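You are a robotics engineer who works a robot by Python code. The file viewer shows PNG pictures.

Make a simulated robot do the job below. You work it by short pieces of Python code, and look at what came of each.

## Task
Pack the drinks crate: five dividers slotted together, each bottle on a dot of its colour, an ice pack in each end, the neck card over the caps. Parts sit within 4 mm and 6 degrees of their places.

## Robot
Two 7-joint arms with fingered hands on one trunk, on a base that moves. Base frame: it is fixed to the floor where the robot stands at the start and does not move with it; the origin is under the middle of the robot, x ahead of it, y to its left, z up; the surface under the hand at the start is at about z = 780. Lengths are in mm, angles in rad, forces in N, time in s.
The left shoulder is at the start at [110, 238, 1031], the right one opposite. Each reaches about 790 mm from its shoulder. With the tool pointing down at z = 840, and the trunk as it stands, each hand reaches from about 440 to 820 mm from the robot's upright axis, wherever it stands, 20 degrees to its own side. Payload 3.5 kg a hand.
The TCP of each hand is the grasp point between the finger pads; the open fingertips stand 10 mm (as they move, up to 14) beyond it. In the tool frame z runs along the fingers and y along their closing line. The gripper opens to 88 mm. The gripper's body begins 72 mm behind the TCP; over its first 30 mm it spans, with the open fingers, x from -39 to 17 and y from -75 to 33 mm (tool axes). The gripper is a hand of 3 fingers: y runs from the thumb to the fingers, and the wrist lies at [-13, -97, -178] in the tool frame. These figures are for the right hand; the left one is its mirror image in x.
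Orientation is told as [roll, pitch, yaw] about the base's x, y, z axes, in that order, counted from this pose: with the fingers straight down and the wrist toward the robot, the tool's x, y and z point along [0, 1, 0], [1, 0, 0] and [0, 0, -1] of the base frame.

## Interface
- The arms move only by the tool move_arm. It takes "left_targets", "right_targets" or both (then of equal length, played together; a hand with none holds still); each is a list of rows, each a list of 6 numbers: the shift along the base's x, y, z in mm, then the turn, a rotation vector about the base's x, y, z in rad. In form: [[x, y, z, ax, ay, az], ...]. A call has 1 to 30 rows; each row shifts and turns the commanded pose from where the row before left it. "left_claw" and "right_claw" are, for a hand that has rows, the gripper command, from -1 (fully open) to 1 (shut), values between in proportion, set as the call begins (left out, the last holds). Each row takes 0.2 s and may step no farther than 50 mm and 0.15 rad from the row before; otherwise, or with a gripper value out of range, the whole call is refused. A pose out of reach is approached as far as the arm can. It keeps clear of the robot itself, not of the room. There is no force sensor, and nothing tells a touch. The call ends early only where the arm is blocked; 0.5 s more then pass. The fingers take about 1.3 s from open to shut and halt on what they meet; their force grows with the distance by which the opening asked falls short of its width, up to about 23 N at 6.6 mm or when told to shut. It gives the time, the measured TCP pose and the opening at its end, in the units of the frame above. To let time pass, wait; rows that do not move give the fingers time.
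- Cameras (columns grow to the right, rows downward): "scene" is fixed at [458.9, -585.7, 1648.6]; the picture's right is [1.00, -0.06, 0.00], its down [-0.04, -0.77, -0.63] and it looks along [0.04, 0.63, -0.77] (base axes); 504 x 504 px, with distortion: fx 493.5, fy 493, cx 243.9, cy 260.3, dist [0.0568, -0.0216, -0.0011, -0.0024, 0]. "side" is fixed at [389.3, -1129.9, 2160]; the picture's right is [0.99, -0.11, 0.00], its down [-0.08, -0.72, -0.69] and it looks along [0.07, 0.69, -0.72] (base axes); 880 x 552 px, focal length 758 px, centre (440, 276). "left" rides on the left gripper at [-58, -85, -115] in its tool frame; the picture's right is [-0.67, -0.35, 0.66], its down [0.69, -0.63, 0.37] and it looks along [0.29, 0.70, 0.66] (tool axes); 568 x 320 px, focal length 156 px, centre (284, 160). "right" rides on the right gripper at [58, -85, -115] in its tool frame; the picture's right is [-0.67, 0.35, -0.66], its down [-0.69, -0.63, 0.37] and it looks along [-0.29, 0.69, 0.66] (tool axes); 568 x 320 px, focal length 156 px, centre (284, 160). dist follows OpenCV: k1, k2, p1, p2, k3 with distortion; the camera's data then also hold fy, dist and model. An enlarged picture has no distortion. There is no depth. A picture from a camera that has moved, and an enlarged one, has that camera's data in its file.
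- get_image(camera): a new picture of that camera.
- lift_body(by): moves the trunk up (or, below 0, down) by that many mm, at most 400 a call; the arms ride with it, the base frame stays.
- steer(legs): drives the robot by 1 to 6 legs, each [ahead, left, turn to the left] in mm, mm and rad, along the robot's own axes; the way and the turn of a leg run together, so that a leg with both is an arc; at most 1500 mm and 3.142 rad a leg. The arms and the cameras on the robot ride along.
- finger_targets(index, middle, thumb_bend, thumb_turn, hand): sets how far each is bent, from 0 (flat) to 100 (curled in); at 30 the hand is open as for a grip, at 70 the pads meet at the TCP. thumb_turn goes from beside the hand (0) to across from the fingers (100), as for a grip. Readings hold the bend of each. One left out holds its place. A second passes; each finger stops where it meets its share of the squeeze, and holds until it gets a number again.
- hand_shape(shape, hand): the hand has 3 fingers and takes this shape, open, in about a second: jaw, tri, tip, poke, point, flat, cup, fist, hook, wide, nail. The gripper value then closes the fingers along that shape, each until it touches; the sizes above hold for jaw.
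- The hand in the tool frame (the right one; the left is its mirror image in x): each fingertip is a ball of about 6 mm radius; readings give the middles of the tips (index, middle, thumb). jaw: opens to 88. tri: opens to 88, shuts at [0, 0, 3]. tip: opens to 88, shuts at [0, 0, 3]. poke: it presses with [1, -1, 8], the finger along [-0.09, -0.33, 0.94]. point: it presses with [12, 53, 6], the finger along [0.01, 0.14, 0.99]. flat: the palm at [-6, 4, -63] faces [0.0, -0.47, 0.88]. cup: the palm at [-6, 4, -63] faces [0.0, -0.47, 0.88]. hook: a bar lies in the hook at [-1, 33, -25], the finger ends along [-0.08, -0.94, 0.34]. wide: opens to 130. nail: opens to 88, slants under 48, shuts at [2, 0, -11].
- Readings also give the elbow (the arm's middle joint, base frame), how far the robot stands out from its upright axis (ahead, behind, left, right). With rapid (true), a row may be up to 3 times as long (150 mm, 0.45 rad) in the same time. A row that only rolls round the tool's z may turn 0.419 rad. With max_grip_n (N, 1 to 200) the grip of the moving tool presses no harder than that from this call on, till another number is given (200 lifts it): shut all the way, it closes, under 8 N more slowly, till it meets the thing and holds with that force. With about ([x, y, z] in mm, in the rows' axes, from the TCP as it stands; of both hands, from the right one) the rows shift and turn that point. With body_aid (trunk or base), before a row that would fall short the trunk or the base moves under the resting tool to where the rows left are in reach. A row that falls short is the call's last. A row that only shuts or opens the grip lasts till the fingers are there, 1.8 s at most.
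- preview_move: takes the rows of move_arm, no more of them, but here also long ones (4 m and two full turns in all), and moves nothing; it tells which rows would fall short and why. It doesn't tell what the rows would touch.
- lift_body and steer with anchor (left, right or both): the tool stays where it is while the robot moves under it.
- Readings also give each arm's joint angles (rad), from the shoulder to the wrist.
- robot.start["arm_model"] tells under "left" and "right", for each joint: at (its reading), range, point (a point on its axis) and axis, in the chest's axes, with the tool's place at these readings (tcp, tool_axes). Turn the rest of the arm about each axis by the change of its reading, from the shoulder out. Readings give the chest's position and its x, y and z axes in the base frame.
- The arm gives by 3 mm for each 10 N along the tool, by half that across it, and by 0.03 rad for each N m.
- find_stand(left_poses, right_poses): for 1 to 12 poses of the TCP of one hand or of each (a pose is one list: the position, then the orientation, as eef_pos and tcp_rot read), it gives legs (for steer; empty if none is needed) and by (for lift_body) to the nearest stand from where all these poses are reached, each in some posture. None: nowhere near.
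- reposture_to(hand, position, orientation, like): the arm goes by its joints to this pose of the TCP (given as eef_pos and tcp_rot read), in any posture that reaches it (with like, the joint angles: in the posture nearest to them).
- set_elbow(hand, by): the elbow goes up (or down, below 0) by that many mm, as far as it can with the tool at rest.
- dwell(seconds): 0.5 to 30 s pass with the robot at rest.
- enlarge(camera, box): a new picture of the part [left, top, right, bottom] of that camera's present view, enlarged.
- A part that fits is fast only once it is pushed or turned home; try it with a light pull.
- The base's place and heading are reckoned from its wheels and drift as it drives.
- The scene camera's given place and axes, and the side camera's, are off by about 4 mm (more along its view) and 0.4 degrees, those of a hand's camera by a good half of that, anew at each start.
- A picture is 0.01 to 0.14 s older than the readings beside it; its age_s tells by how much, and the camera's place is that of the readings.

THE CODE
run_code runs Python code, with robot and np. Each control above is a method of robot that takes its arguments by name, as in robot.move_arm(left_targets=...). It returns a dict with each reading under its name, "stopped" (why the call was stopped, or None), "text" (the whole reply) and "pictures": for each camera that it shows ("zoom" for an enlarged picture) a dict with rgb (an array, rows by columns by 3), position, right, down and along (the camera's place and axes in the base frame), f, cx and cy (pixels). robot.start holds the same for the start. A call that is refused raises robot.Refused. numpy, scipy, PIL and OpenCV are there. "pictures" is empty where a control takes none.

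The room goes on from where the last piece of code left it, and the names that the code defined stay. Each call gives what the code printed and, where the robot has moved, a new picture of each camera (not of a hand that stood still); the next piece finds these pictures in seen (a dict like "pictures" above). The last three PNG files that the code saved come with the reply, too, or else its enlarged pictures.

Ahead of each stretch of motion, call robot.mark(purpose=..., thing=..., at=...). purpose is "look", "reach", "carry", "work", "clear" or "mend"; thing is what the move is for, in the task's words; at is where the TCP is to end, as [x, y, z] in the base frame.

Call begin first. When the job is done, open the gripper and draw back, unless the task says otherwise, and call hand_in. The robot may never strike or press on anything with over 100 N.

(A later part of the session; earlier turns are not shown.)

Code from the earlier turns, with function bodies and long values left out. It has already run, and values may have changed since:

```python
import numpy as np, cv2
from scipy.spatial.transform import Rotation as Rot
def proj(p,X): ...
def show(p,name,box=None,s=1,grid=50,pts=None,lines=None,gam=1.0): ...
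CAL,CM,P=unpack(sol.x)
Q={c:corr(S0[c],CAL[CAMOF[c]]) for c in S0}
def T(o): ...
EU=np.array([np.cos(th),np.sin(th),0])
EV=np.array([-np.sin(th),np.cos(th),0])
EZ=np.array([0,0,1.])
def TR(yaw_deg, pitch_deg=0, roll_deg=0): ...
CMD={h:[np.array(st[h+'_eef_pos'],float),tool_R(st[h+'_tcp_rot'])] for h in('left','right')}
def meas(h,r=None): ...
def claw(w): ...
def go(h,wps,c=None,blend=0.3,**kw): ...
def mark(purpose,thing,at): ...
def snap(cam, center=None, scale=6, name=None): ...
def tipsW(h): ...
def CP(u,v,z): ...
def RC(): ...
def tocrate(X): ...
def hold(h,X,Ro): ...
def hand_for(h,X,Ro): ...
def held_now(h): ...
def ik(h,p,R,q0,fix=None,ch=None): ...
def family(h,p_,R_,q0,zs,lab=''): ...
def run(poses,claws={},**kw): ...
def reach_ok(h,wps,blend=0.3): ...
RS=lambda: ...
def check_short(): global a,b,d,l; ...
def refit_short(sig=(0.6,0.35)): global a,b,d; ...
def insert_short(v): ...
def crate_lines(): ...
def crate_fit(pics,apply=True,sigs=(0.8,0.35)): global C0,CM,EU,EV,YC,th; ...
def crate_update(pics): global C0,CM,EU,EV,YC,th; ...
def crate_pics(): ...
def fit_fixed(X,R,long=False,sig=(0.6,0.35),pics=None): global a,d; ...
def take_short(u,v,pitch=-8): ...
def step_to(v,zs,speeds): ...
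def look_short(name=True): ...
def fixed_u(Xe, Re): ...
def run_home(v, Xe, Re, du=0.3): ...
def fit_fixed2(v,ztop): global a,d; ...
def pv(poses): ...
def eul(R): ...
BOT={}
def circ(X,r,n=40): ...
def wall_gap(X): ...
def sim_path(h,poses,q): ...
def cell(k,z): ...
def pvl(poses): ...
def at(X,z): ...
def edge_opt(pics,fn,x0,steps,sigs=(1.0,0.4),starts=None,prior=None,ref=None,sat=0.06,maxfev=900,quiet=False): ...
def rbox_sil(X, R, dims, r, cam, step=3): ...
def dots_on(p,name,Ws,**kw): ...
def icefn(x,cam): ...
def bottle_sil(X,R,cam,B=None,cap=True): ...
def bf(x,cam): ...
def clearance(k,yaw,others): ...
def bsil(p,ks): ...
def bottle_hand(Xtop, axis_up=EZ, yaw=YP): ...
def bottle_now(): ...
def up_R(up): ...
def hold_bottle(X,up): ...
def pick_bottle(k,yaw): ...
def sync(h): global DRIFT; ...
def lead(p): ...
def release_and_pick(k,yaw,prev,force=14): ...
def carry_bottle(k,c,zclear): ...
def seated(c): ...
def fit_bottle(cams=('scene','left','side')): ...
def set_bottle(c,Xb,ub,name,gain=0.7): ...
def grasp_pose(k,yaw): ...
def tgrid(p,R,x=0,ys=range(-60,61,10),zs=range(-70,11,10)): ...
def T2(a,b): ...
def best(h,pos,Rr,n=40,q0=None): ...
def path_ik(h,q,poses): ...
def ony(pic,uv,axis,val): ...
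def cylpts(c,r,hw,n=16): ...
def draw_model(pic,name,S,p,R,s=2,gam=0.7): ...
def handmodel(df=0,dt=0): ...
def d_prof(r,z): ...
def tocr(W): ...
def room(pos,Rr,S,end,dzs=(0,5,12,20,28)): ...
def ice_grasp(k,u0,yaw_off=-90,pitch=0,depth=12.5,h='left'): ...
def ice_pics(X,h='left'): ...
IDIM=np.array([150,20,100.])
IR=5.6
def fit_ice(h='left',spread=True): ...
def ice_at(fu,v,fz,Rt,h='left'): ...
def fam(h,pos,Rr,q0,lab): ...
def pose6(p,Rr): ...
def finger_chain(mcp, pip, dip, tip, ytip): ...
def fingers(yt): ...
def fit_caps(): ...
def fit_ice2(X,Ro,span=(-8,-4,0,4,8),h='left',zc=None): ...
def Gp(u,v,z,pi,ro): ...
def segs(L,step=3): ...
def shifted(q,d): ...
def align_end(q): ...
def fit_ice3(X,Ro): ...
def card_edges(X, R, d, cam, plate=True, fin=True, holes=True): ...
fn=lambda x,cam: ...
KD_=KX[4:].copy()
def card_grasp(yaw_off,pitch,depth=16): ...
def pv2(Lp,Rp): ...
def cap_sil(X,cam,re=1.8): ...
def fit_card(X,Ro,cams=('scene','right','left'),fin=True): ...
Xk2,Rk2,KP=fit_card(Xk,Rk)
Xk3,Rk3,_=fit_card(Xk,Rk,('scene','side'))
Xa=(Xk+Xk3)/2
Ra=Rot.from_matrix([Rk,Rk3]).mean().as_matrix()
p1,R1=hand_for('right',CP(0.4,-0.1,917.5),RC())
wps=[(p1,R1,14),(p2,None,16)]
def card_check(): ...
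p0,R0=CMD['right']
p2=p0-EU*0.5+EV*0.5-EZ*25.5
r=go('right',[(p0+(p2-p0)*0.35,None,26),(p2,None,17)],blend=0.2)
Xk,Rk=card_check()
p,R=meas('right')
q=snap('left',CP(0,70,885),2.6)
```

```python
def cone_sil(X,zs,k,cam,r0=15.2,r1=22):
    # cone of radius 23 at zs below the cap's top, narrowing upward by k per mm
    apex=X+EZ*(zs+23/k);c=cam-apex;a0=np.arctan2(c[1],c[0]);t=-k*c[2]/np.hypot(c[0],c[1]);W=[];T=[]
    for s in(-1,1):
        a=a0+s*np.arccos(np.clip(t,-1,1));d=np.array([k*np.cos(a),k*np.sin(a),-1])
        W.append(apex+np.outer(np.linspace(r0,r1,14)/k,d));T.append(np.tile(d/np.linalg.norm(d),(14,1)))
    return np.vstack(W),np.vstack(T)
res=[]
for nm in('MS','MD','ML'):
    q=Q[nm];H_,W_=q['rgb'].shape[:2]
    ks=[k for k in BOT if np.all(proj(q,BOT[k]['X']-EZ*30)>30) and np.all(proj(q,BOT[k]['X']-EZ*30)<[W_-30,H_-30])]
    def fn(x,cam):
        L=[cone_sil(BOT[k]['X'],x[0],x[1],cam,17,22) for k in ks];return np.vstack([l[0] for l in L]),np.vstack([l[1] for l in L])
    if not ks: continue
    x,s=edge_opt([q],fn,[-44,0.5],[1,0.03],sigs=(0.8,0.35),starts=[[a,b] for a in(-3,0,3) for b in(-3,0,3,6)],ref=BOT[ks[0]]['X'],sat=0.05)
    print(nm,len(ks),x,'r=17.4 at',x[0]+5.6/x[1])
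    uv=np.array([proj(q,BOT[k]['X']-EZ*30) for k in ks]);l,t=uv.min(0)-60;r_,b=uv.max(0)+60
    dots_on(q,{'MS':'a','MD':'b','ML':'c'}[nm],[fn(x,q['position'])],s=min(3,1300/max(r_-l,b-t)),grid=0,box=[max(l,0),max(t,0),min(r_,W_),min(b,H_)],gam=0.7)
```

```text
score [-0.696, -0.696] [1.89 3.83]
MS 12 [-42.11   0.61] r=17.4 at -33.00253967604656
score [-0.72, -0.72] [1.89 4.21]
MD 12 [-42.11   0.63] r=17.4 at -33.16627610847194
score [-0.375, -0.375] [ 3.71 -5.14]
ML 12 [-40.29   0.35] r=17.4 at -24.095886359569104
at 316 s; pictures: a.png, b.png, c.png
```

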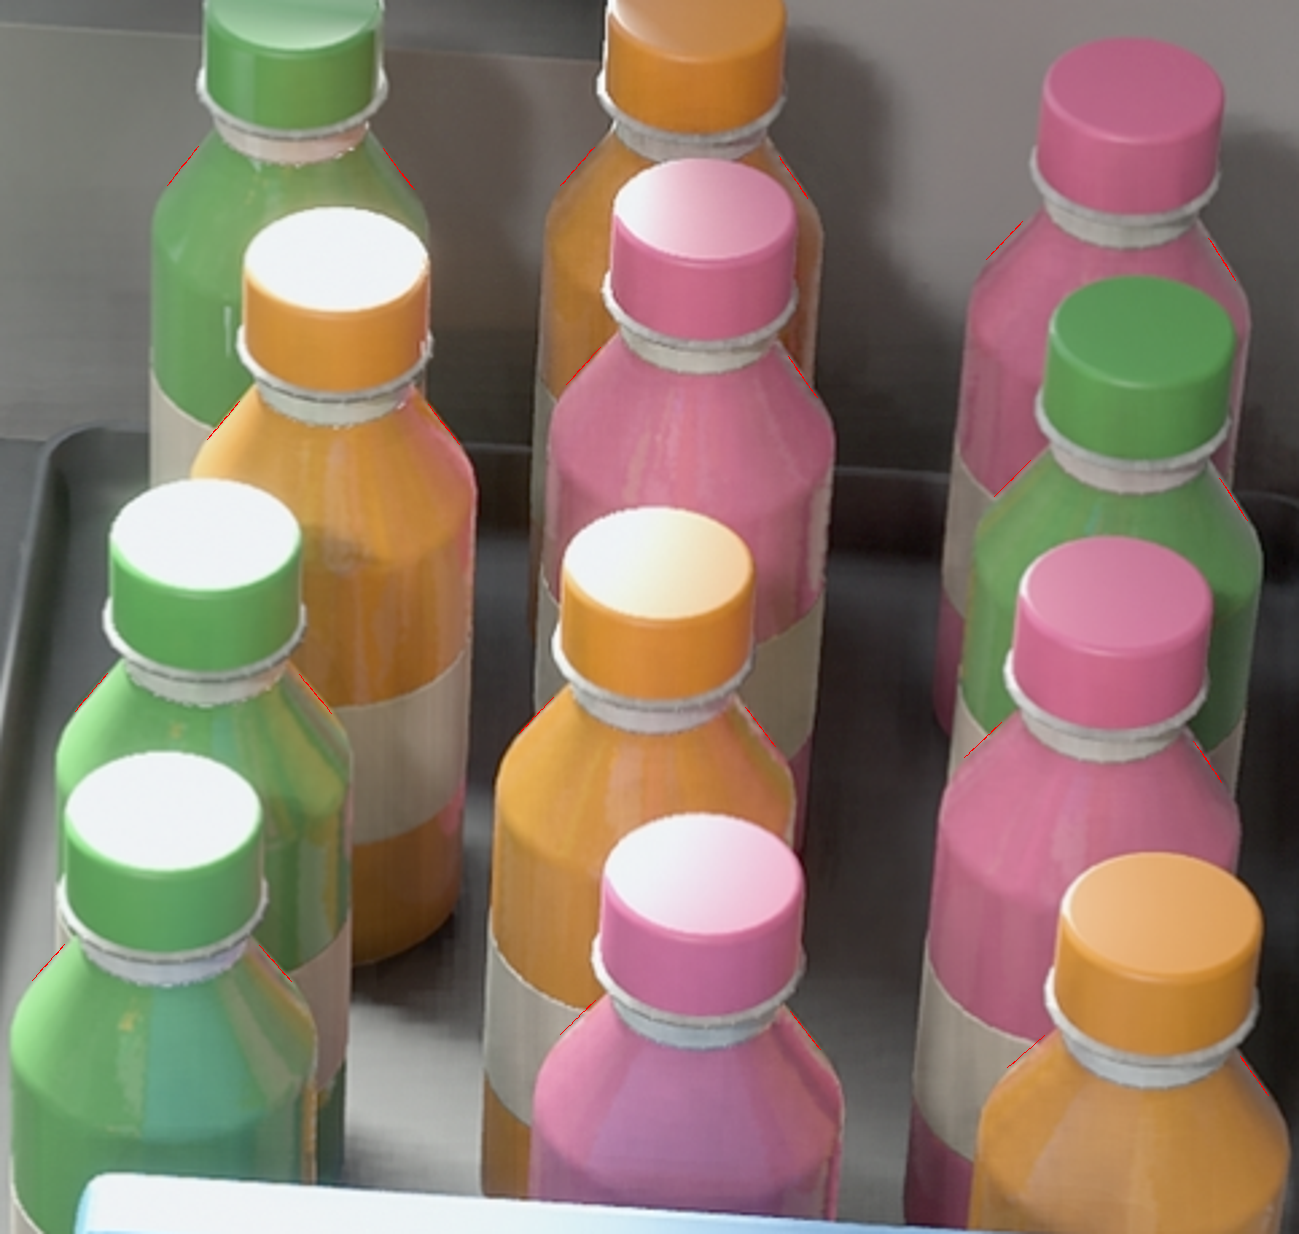

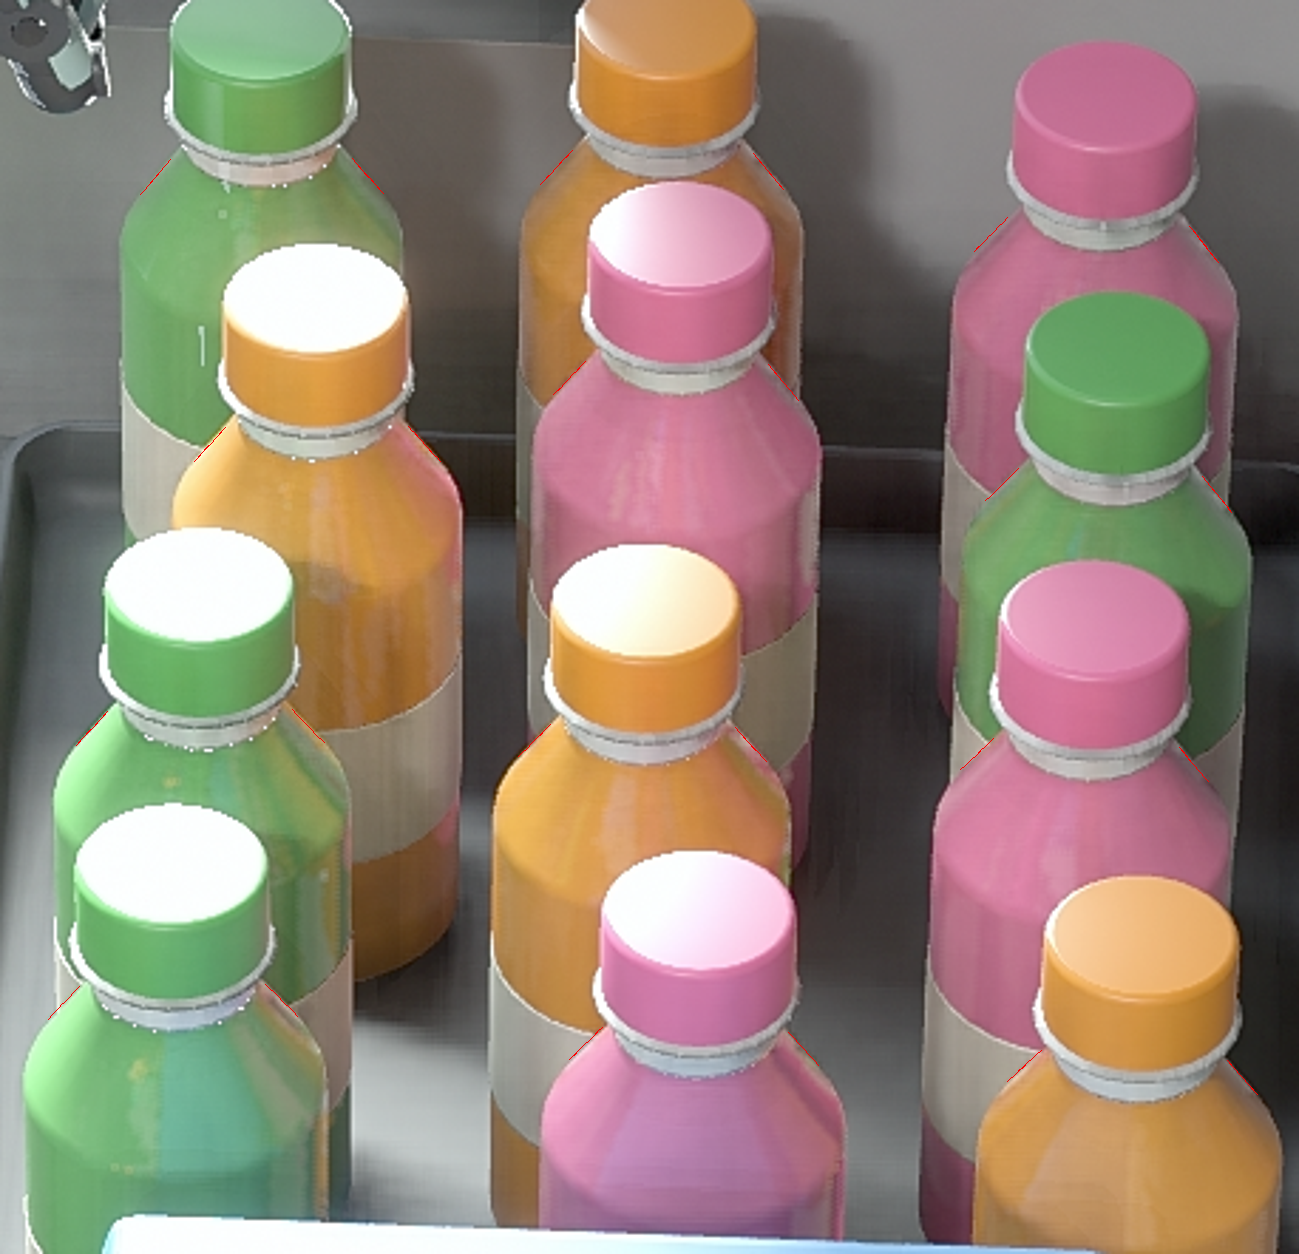

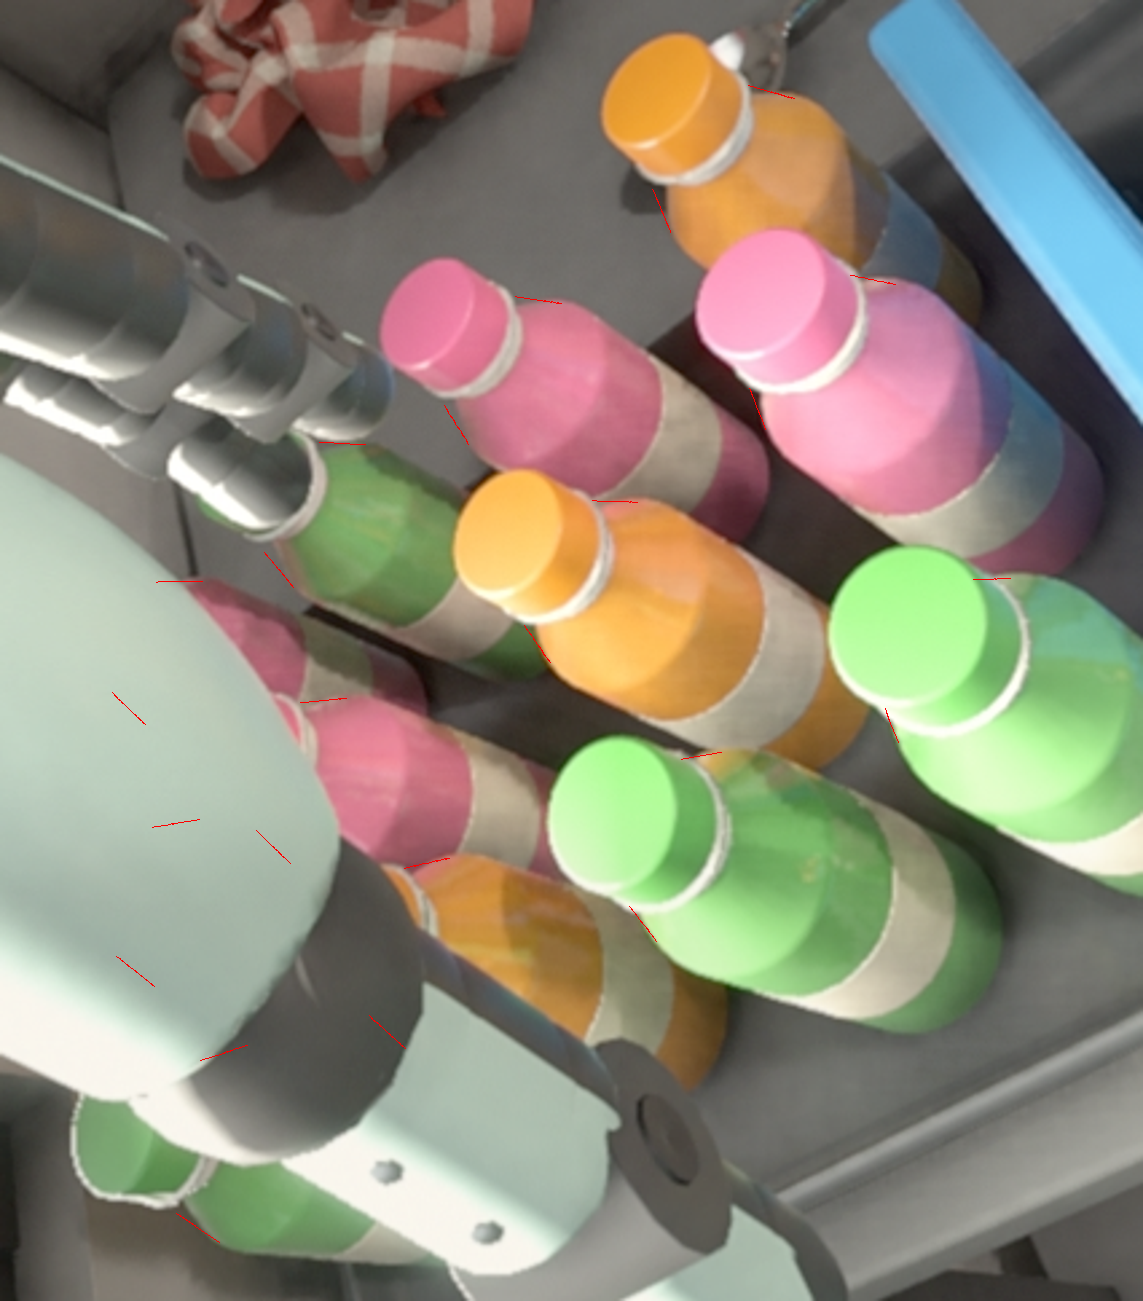

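```python
def align_left():
    q=snap('left',CP(0,110,860),1.9);a,b,zt,zb=CM[5],CM[6],CM[7],CM[8]
    W,T=segs([(CP(-76,133.5,zt),CP(76,133.5,zt)),(CP(-a,20,zt),CP(-a,b,zt)),(CP(-78,20,zt),CP(-78,100,zt)),(CP(-a,b,zt-3),CP(-a,b,zb+3)),(CP(a,b,zt-3),CP(a,b,zb+3)),(CP(-80,b,zb),CP(80,b,zb)),(CP(-76,b,zt),CP(76,b,zt))],2)
    x,s=edge_opt([q],lambda x,cam:(W-x,T),np.zeros(3),[1,1,1],sigs=(1.2,0.45),starts=[[i,j,k] for i in(-1,1,3) for j in(-1,1,3) for k in(-2,0,2)],ref=CP(0,141,840),sat=0.08,prior=[3,3,3])
    print('left camera off by',(RC().T@x).round(1));dots_on(shifted(q,x),'c',[(W,T)],s=2,grid=0);return x
dL=align_left()
def card_vis(X,R,cam):
    # card edges that no cap hides from this camera
    W,T=card_edges(X,R,KD_,cam,fin=False);return W,T
def vis_mask(X,R,cam):
    W,T=card_vis(X,R,cam);k=np.ones(len(W),bool);D=cam-W
    for z in np.arange(886,913,2.):
        Pz=W+D*((z-W[:,2])/D[:,2])[:,None];C=tocr(Pz)
        du=np.abs((C[:,0]+26.5)%53-26.5);dv=np.abs(C[:,1]%53-26.5)
        k&=~((np.hypot(du,dv)<(17.5 if z>892 else 15))&(np.abs(C[:,0])<79)&(np.abs(C[:,1])<106))
    for z in np.arange(886,945,1.):
        C=tocr(W+D*((z-W[:,2])/D[:,2])[:,None]);k&=~((np.abs(C[:,0])<36)&(np.abs(C[:,1])<3.5))
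    return k
def card_seat(X,Ro):
    pics=[snap('scene',X,3.6),shifted(snap('left',CP(0,60,885),2.4),dL),snap('side',X,5.5)]
    K={tuple(p_['position']):vis_mask(X,Ro,p_['position']) for p_ in pics}
    def pose(x): return X+x[:3],Rot.from_rotvec(Ro@x[3:6]).as_matrix()@Ro
    def fn(x,cam):
        W,T=card_vis(*pose(x),cam);k=K[tuple(cam)];return W[k],T[k]
    x,s=edge_opt(pics,fn,np.zeros(6),[1,1,1,.01,.01,.01],sigs=(0.9,0.35),starts=[[0,j,k,0,0,0] for j in(-2,-1,0,1,2) for k in(-3,-1.5,0,1.5)],ref=X,sat=0.08,prior=[4,6,6,3,3,3])
    Xx,Rr=pose(x)
    for p_,nm in zip(pics,'ab'): dots_on(p_,nm,[fn(x,p_['position'])],s=2,grid=0)
    print('card',tocrate(Xx),'turn',np.degrees(Rot.from_matrix(RC().T@Rr).as_rotvec()))
    return Xx,Rr
Xk,Rk=card_seat(Xk,Rk)
p0,R0=CMD['right']
mark('work','neck card',p0-EZ*3)
r=go('right',[(p0-EZ*3.5-EV*0.6,None,7)],blend=0.2);print(r['right_fingertips'])
Xk,Rk=card_seat(Xk-EZ*1.5,Rk)
```

```text
score [-0.587, -0.587] [ 0.86 -0.79 -2.6 ]
left camera off by [ 1.  -0.7 -2.6]
score [-2.15, -2.149] [ 0.02  0.01 -0.14 -0.48  0.34 -0.09]
card [  0.15   1.28 884.62] turn [-0.31  0.2   0.09]
right t 317.3 stopped None pos [498.4 -40.  928.9] err [-0.49 -0.47  3.1 ] rot err deg [0. 0. 0.] open 0.2 elbow [378.3, -166.4, 1194.6]
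[[5.3, 4.3, 2.8], [-8.4, 3.7, 4.7], [0.1, -5.2, 1.6]]
score [-2.107, -2.106] [-0.6  -0.76  0.39  0.54 -0.32 -0.25]
card [ -0.34   0.44 883.51] turn [ 0.    0.02 -0.05]
at 317 s; pictures: scene, side, c.png, a.png, b.png
```

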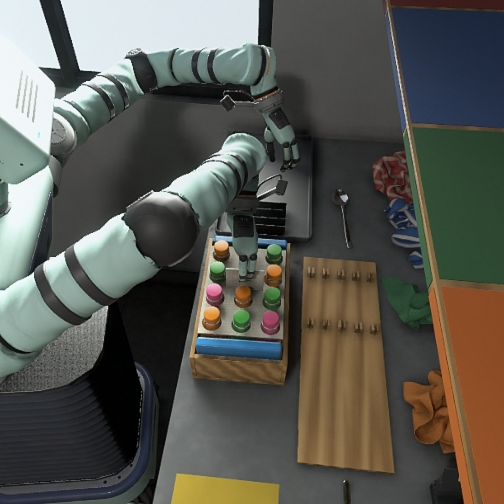

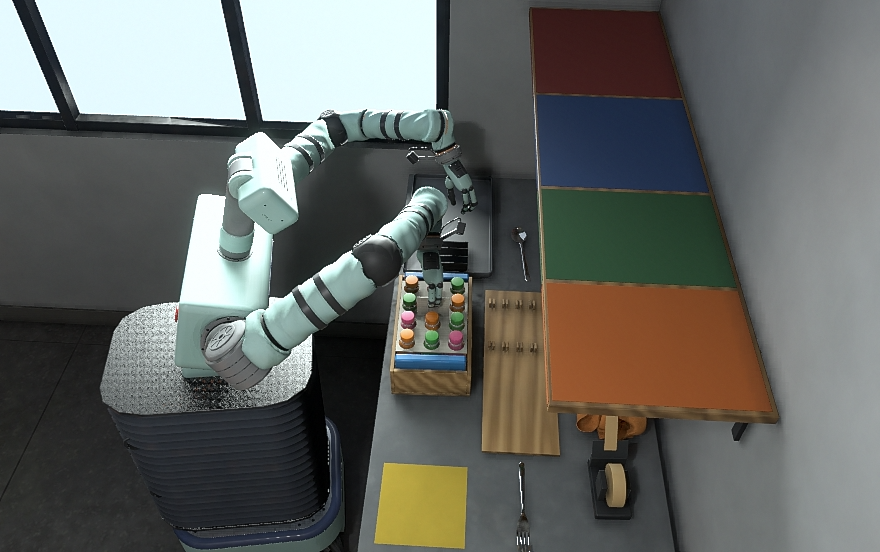

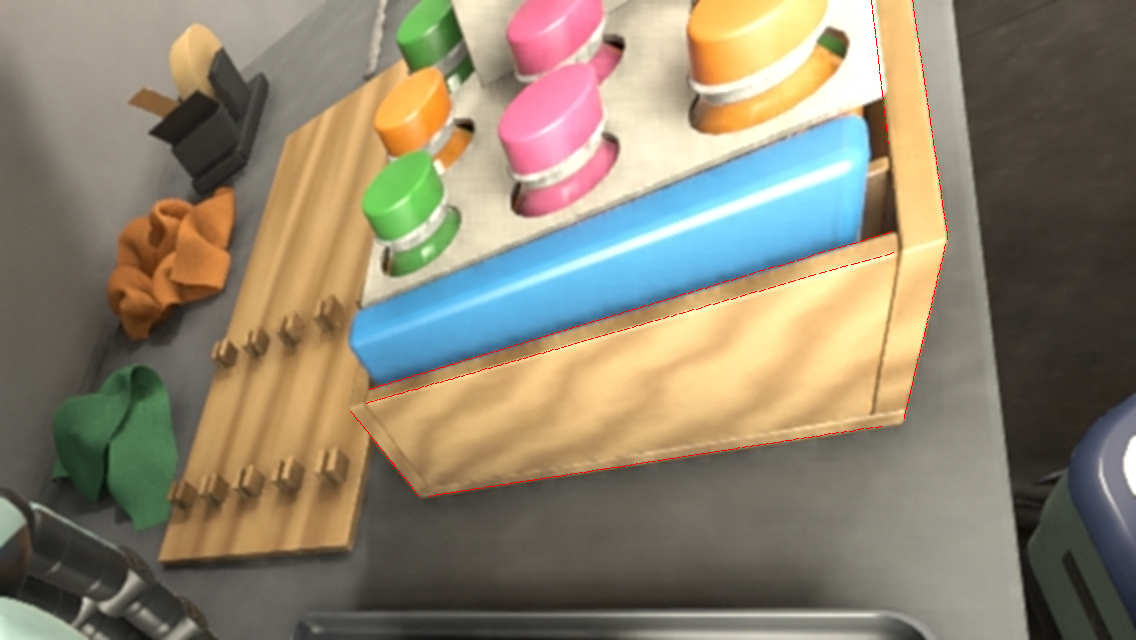

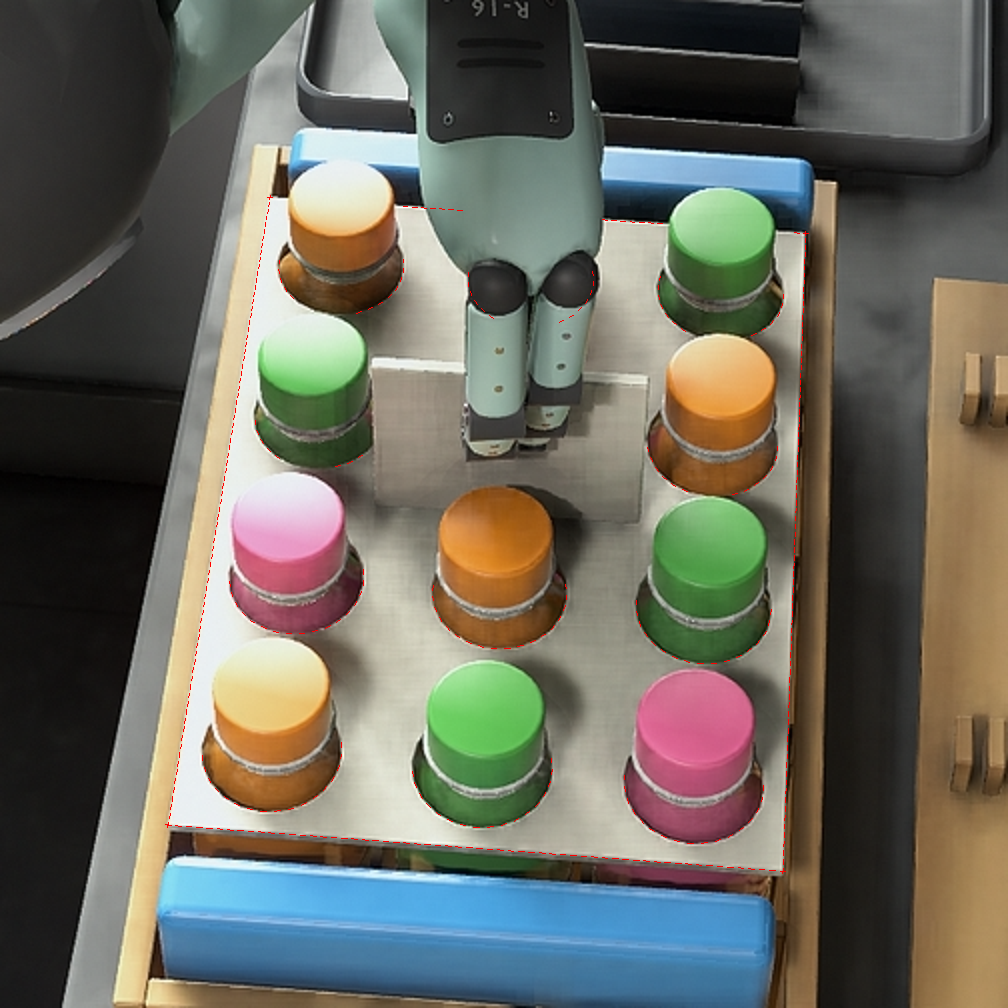

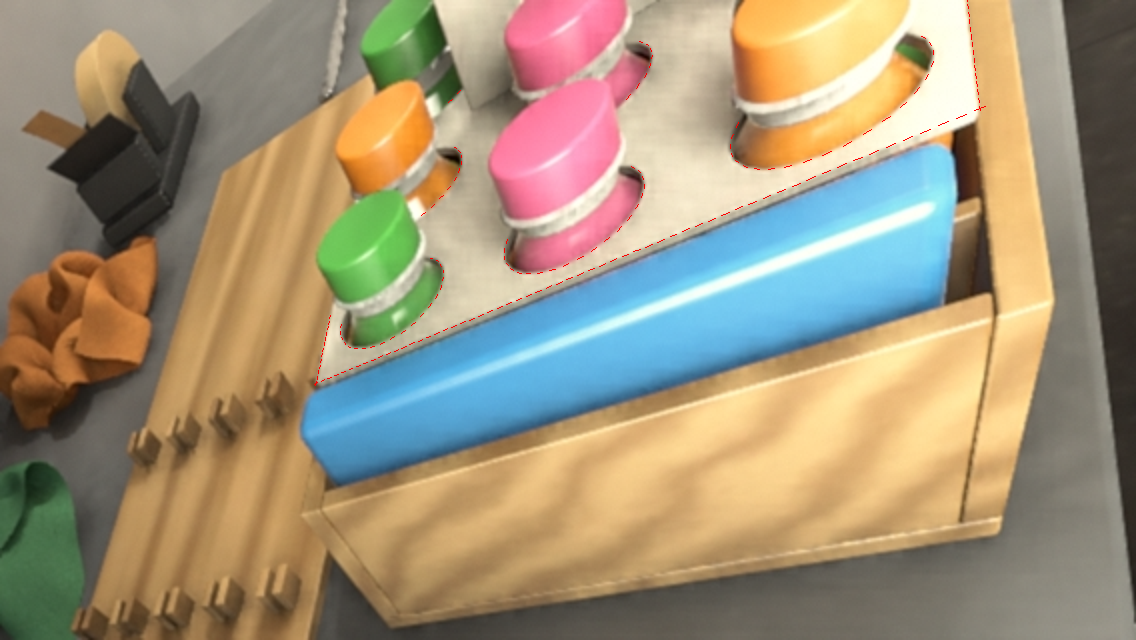

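```python
c=CMD['right']
mark('clear','neck card',c[0]+EZ*45)
r=run({'right':[(c[0]+EZ*2,c[1]),(c[0]+EZ*3.5,c[1]),(c[0]+EZ*4,c[1])]},{'right':claw(18)});print(r['right_fingertips'],[tocrate(t) for t in tipsW('right')])
Xk,Rk=card_seat(Xk,Rk)
```

```text
right t 318.4 stopped None pos [498.6 -40.5 929.1] err [-0.29 -0.97 -0.7 ] rot err deg [0. 0. 0.] open 17.2 elbow [376.1, -168.2, 1196.1]
[[5.0, 16.5, 3.9], [-7.2, 14.3, 4.7], [0.0, -15.2, 1.1]] [array([  8.44, -16.94, 927.08]), array([ -3.96, -16.33, 926.58]), array([ -0.35,  14.03, 926.1 ])]
score [-2.145, -2.144] [ 0.53 -0.01  1.05  0.53  0.33 -0.37]
card [  0.18   0.51 884.56] turn [ 0.31  0.21 -0.26]
at 318 s; pictures: scene, right, side, a.png, b.png
```

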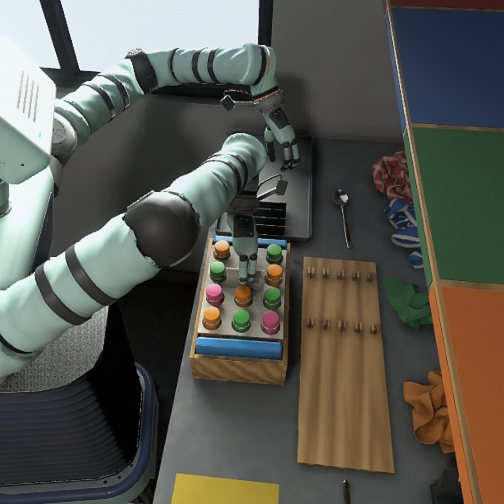

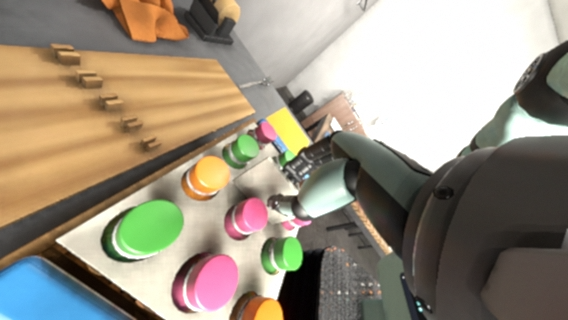

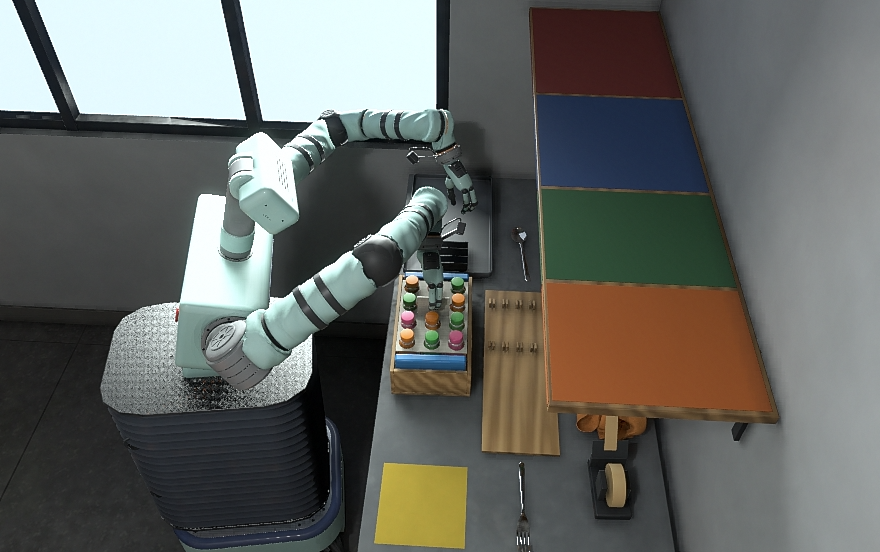

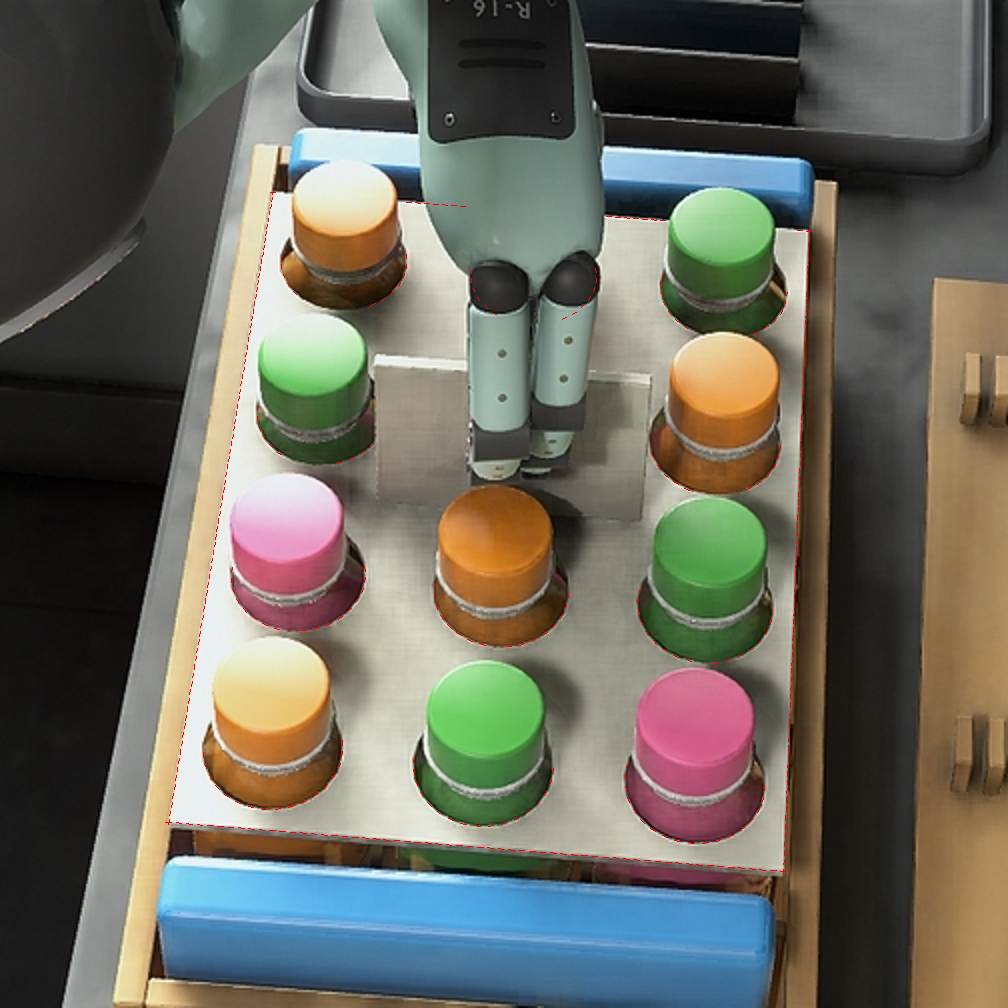

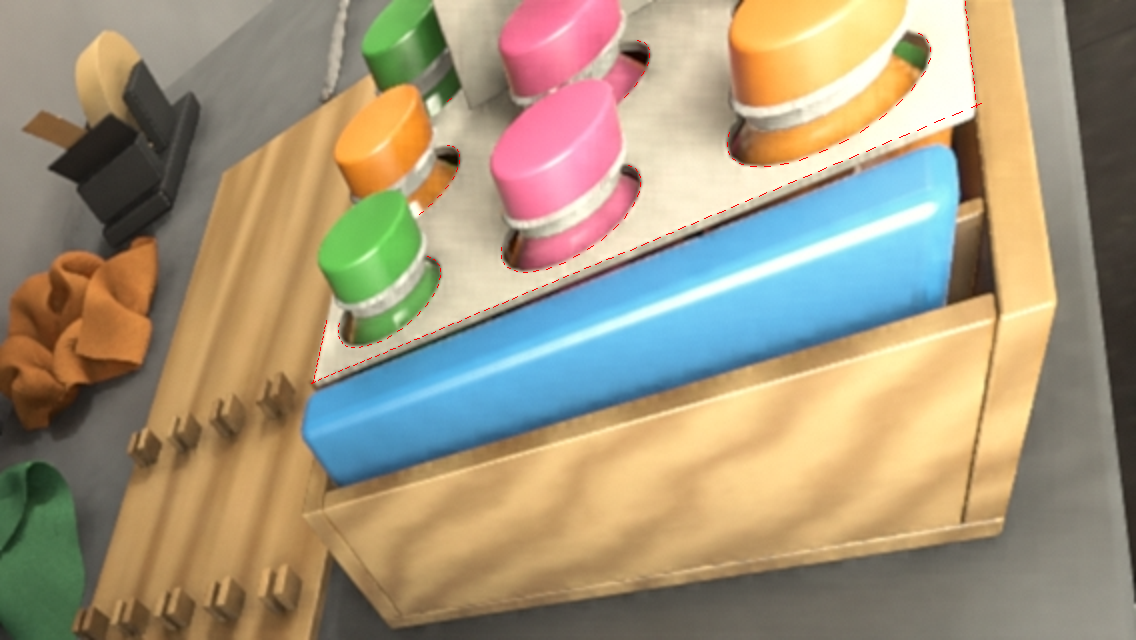

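```python
sync('right');p0,R0=CMD['right']
e=np.array([500,-360,985.])
wps=[(p0+EZ*48,None,110),(e,TR(-95,-8),220)]
assert reach_ok('right',wps)
mark('clear','neck card',e)
r=go('right',wps,claw(60));print(r['right_opening'],r['left_opening'])
r=robot.dwell(seconds=1.0)
Xk,Rk=card_seat(Xk,Rk)
CAPS2=fit_caps()
q=snap('scene',CP(0,-10,870),3.0)
for sv in(-1,1):
    X0=CP(0,sv*121,888.8)
    def fn(x,cam):
        W,T=rbox_sil(X0+EU*x[0]+EV*x[1],RC()@Rot.from_rotvec([0,x[2],0]).as_matrix(),IDIM,IR,cam,2);k=W[:,2]>868;return W[k],T[k]
    x,s=edge_opt([snap('scene',X0,5),snap('side',X0,6)],fn,[0,0,0],[1,1,.01],sigs=(1,0.4),starts=[[a,b,0] for a in(-2,0,2) for b in(-2,0,2)],ref=X0,quiet=True);print('pack',sv,x[:2],np.degrees(x[2]))
show(q,'a',s=2,grid=0,lines=crate_lines()[:1])
q=snap('right',CP(0,-100,870),1.0);show(q,'c',s=2,grid=0)
```

```text
right t 321.1 stopped None pos [ 499.  -357.9  986.6] err [-1.   2.1  1.6] rot err deg [ 0.31 -0.14  0.36] open 60.3 elbow [285.6, -419.7, 1244.7]
60.3 25.2
score [-1.216, -1.215] [-0.03  0.03 -0.02  0.    0.02 -0.15]
card [  0.14   0.53 884.54] turn [ 0.31  0.22 -0.35]
[[1.6, 0.8], [-0.6, -0.0], [-1.2, -0.1]]
[[-1.3, -0.8], [-0.7, 0.7], [2.3, 2.7]]
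[[-1.8, -0.6], [4.7, -14.1], [-4.7, 12.2]]
[[-11.4, 19.8], [-36.2, 22.5], [1.3, 4.5]]
mean [-4.    3.96]
pack -1 [-0.86 -0.35] -0.3795532411627533
pack 1 [ 2.46 -1.41] -0.283732618856062
at 322 s; pictures: scene, right, side, b.png, a.png, c.png
```

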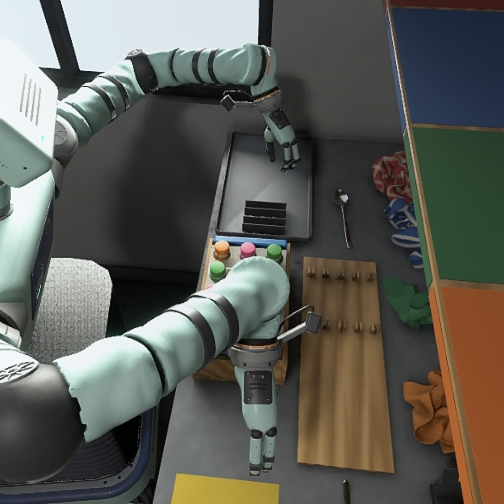

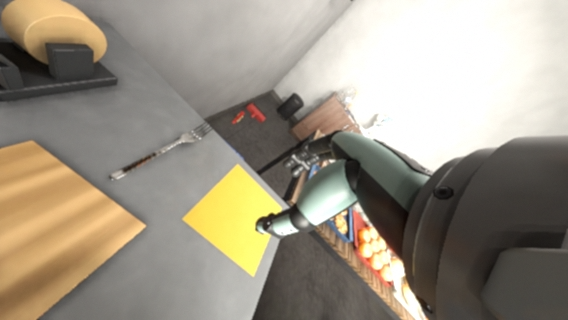

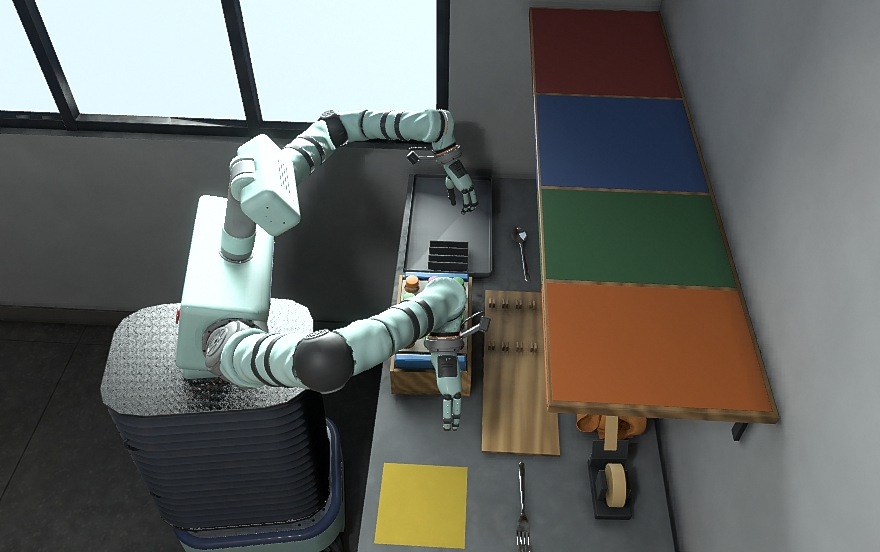

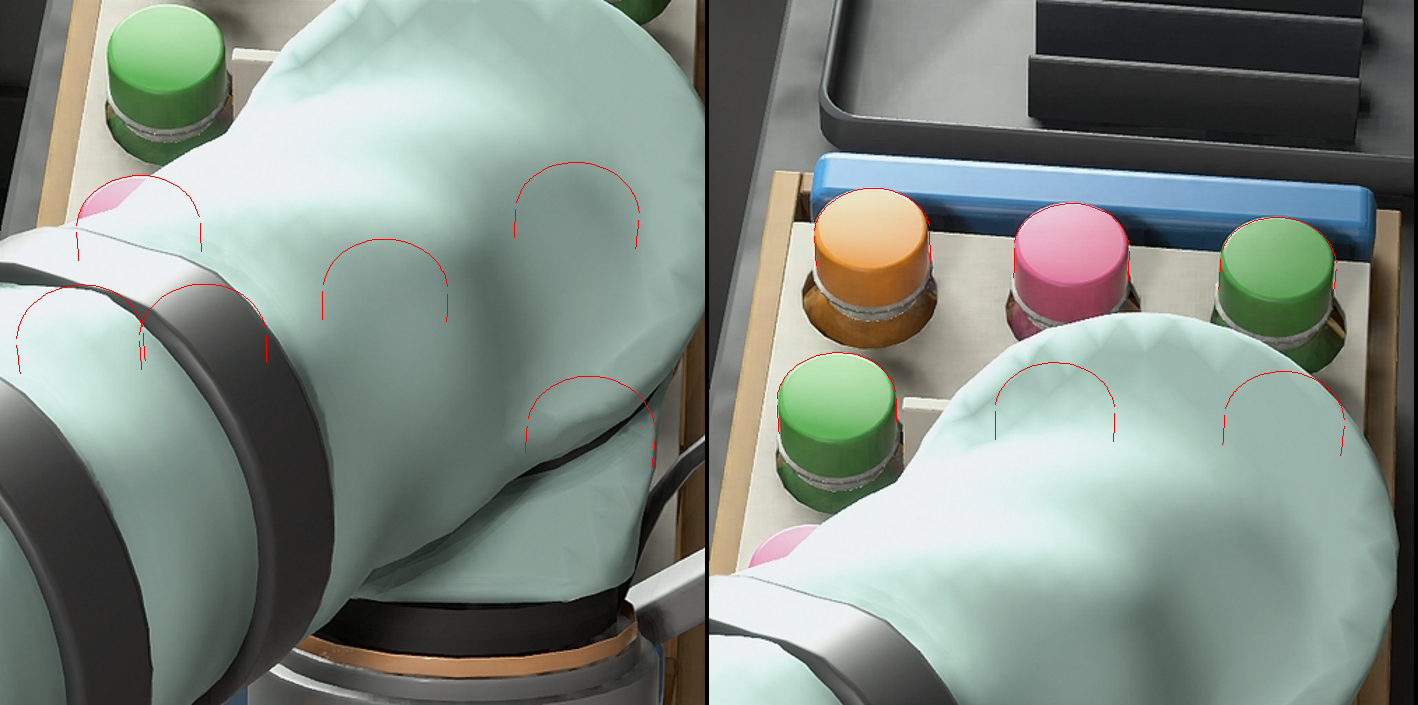

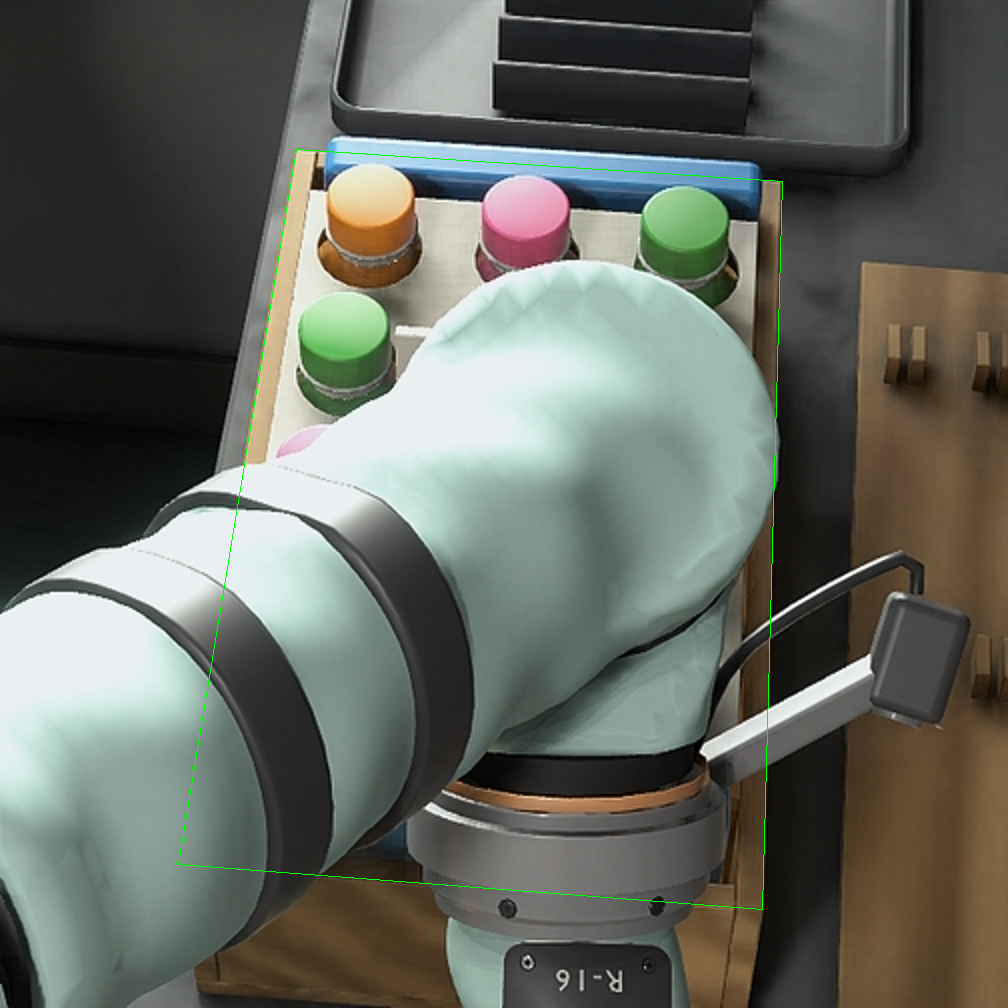

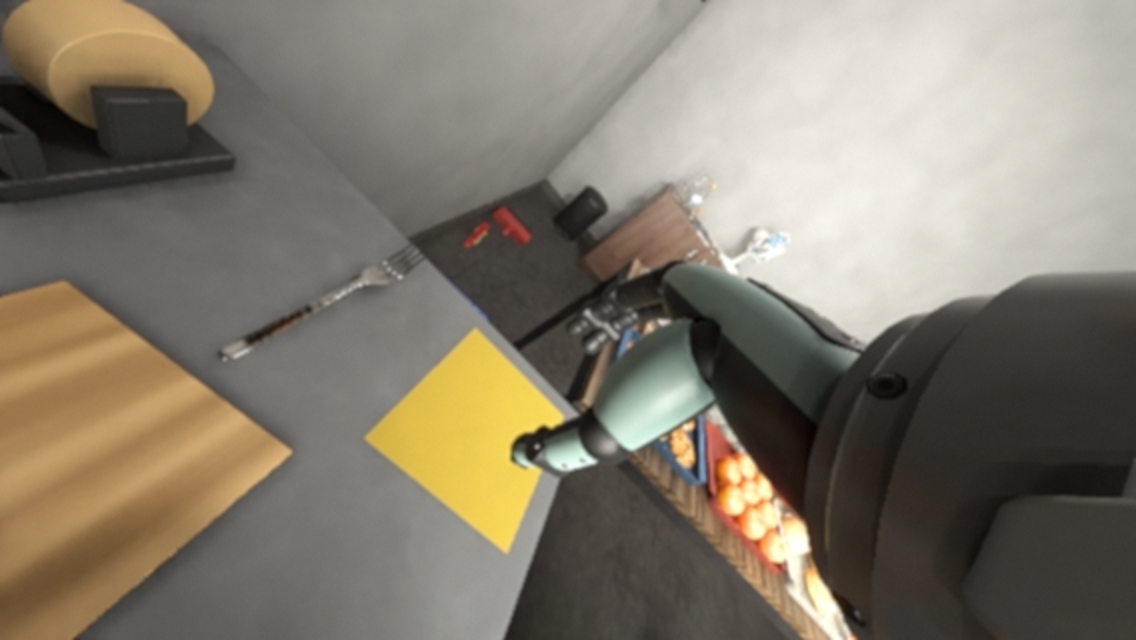

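```python
X0=CP(2.4,120.5,888.8)
pics=[snap('scene',X0,5),shifted(snap('left',CP(0,100,880),2.2),dL),snap('side',X0,6)]
def fn(x,cam):
    W,T=rbox_sil(X0+RC()@x[:3],RC()@Rot.from_rotvec(x[3:]).as_matrix(),IDIM,IR,cam,2);k=W[:,2]>868;return W[k],T[k]
x,s=edge_opt(pics,fn,np.zeros(6),[1,1,1,.01,.01,.01],sigs=(1,0.4),ref=X0,prior=[4,4,4,2,2,2]);print(tocrate(X0+RC()@x[:3]),np.degrees(x[3:]))
dots_on(pics[1],'a',[fn(x,pics[1]['position'])],s=2,grid=0)
q=snap('side',CP(0,-40,870),4.5);show(q,'b',s=1.3,grid=0)
```

```text
score [-2.774] [ 0.2  -1.11 -0.27  1.06 -0.33  0.58]
[  2.6  119.39 888.53] [ 0.61 -0.19  0.33]
at 322 s; pictures: a.png, b.png
```

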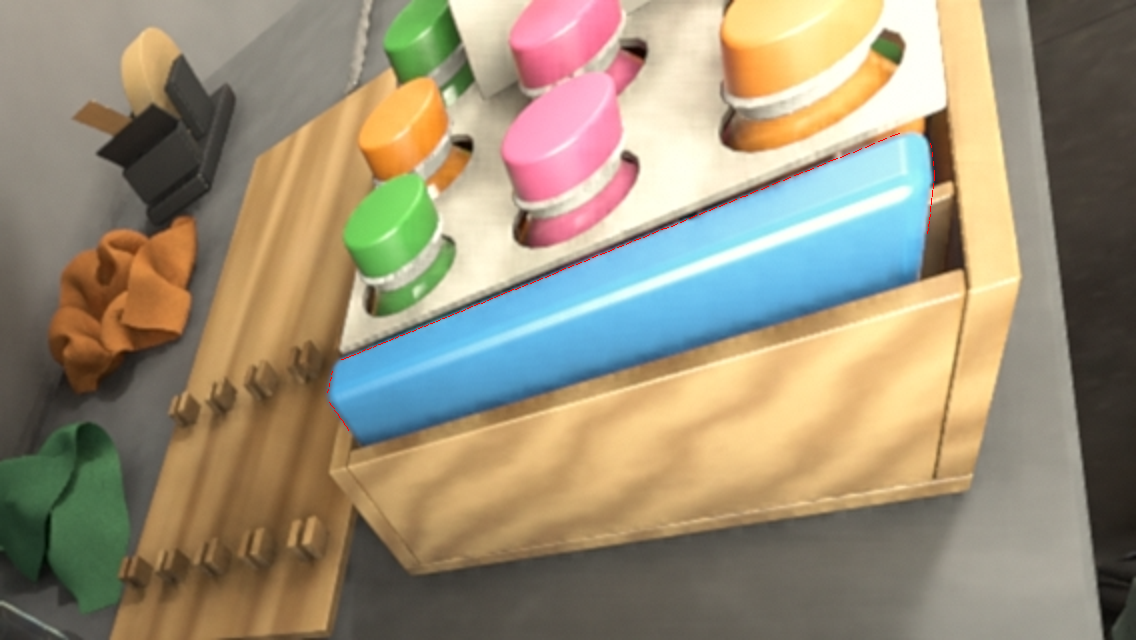

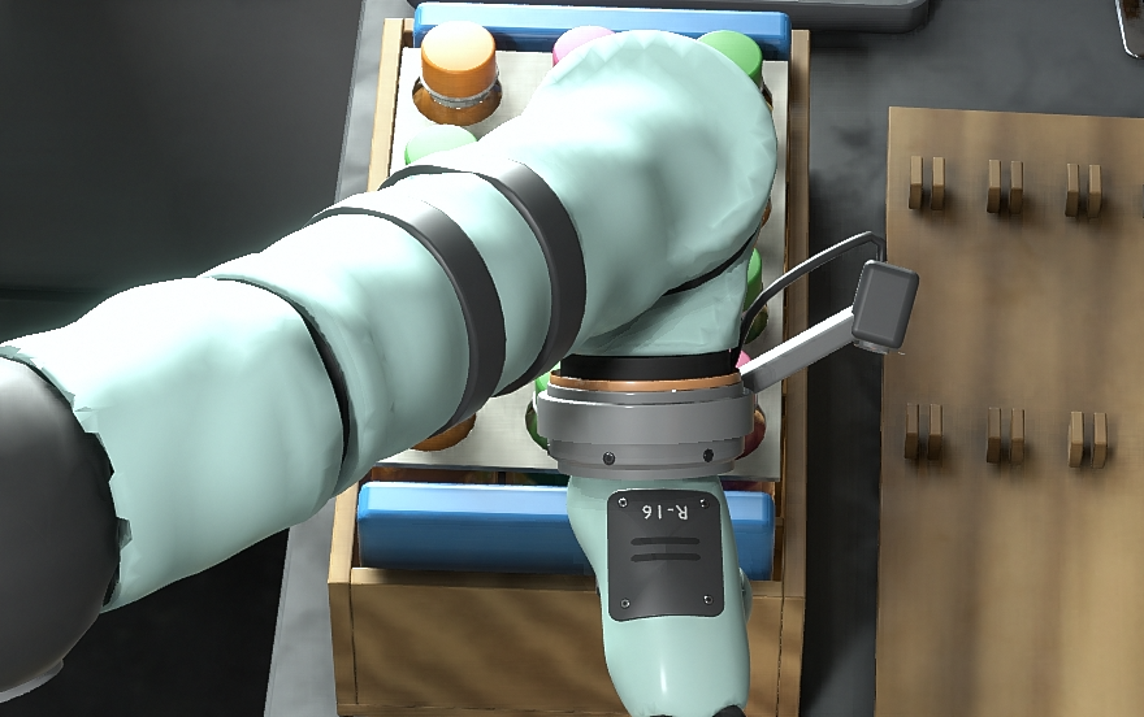

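Request:
hand_in()

```text
Handed in.
```

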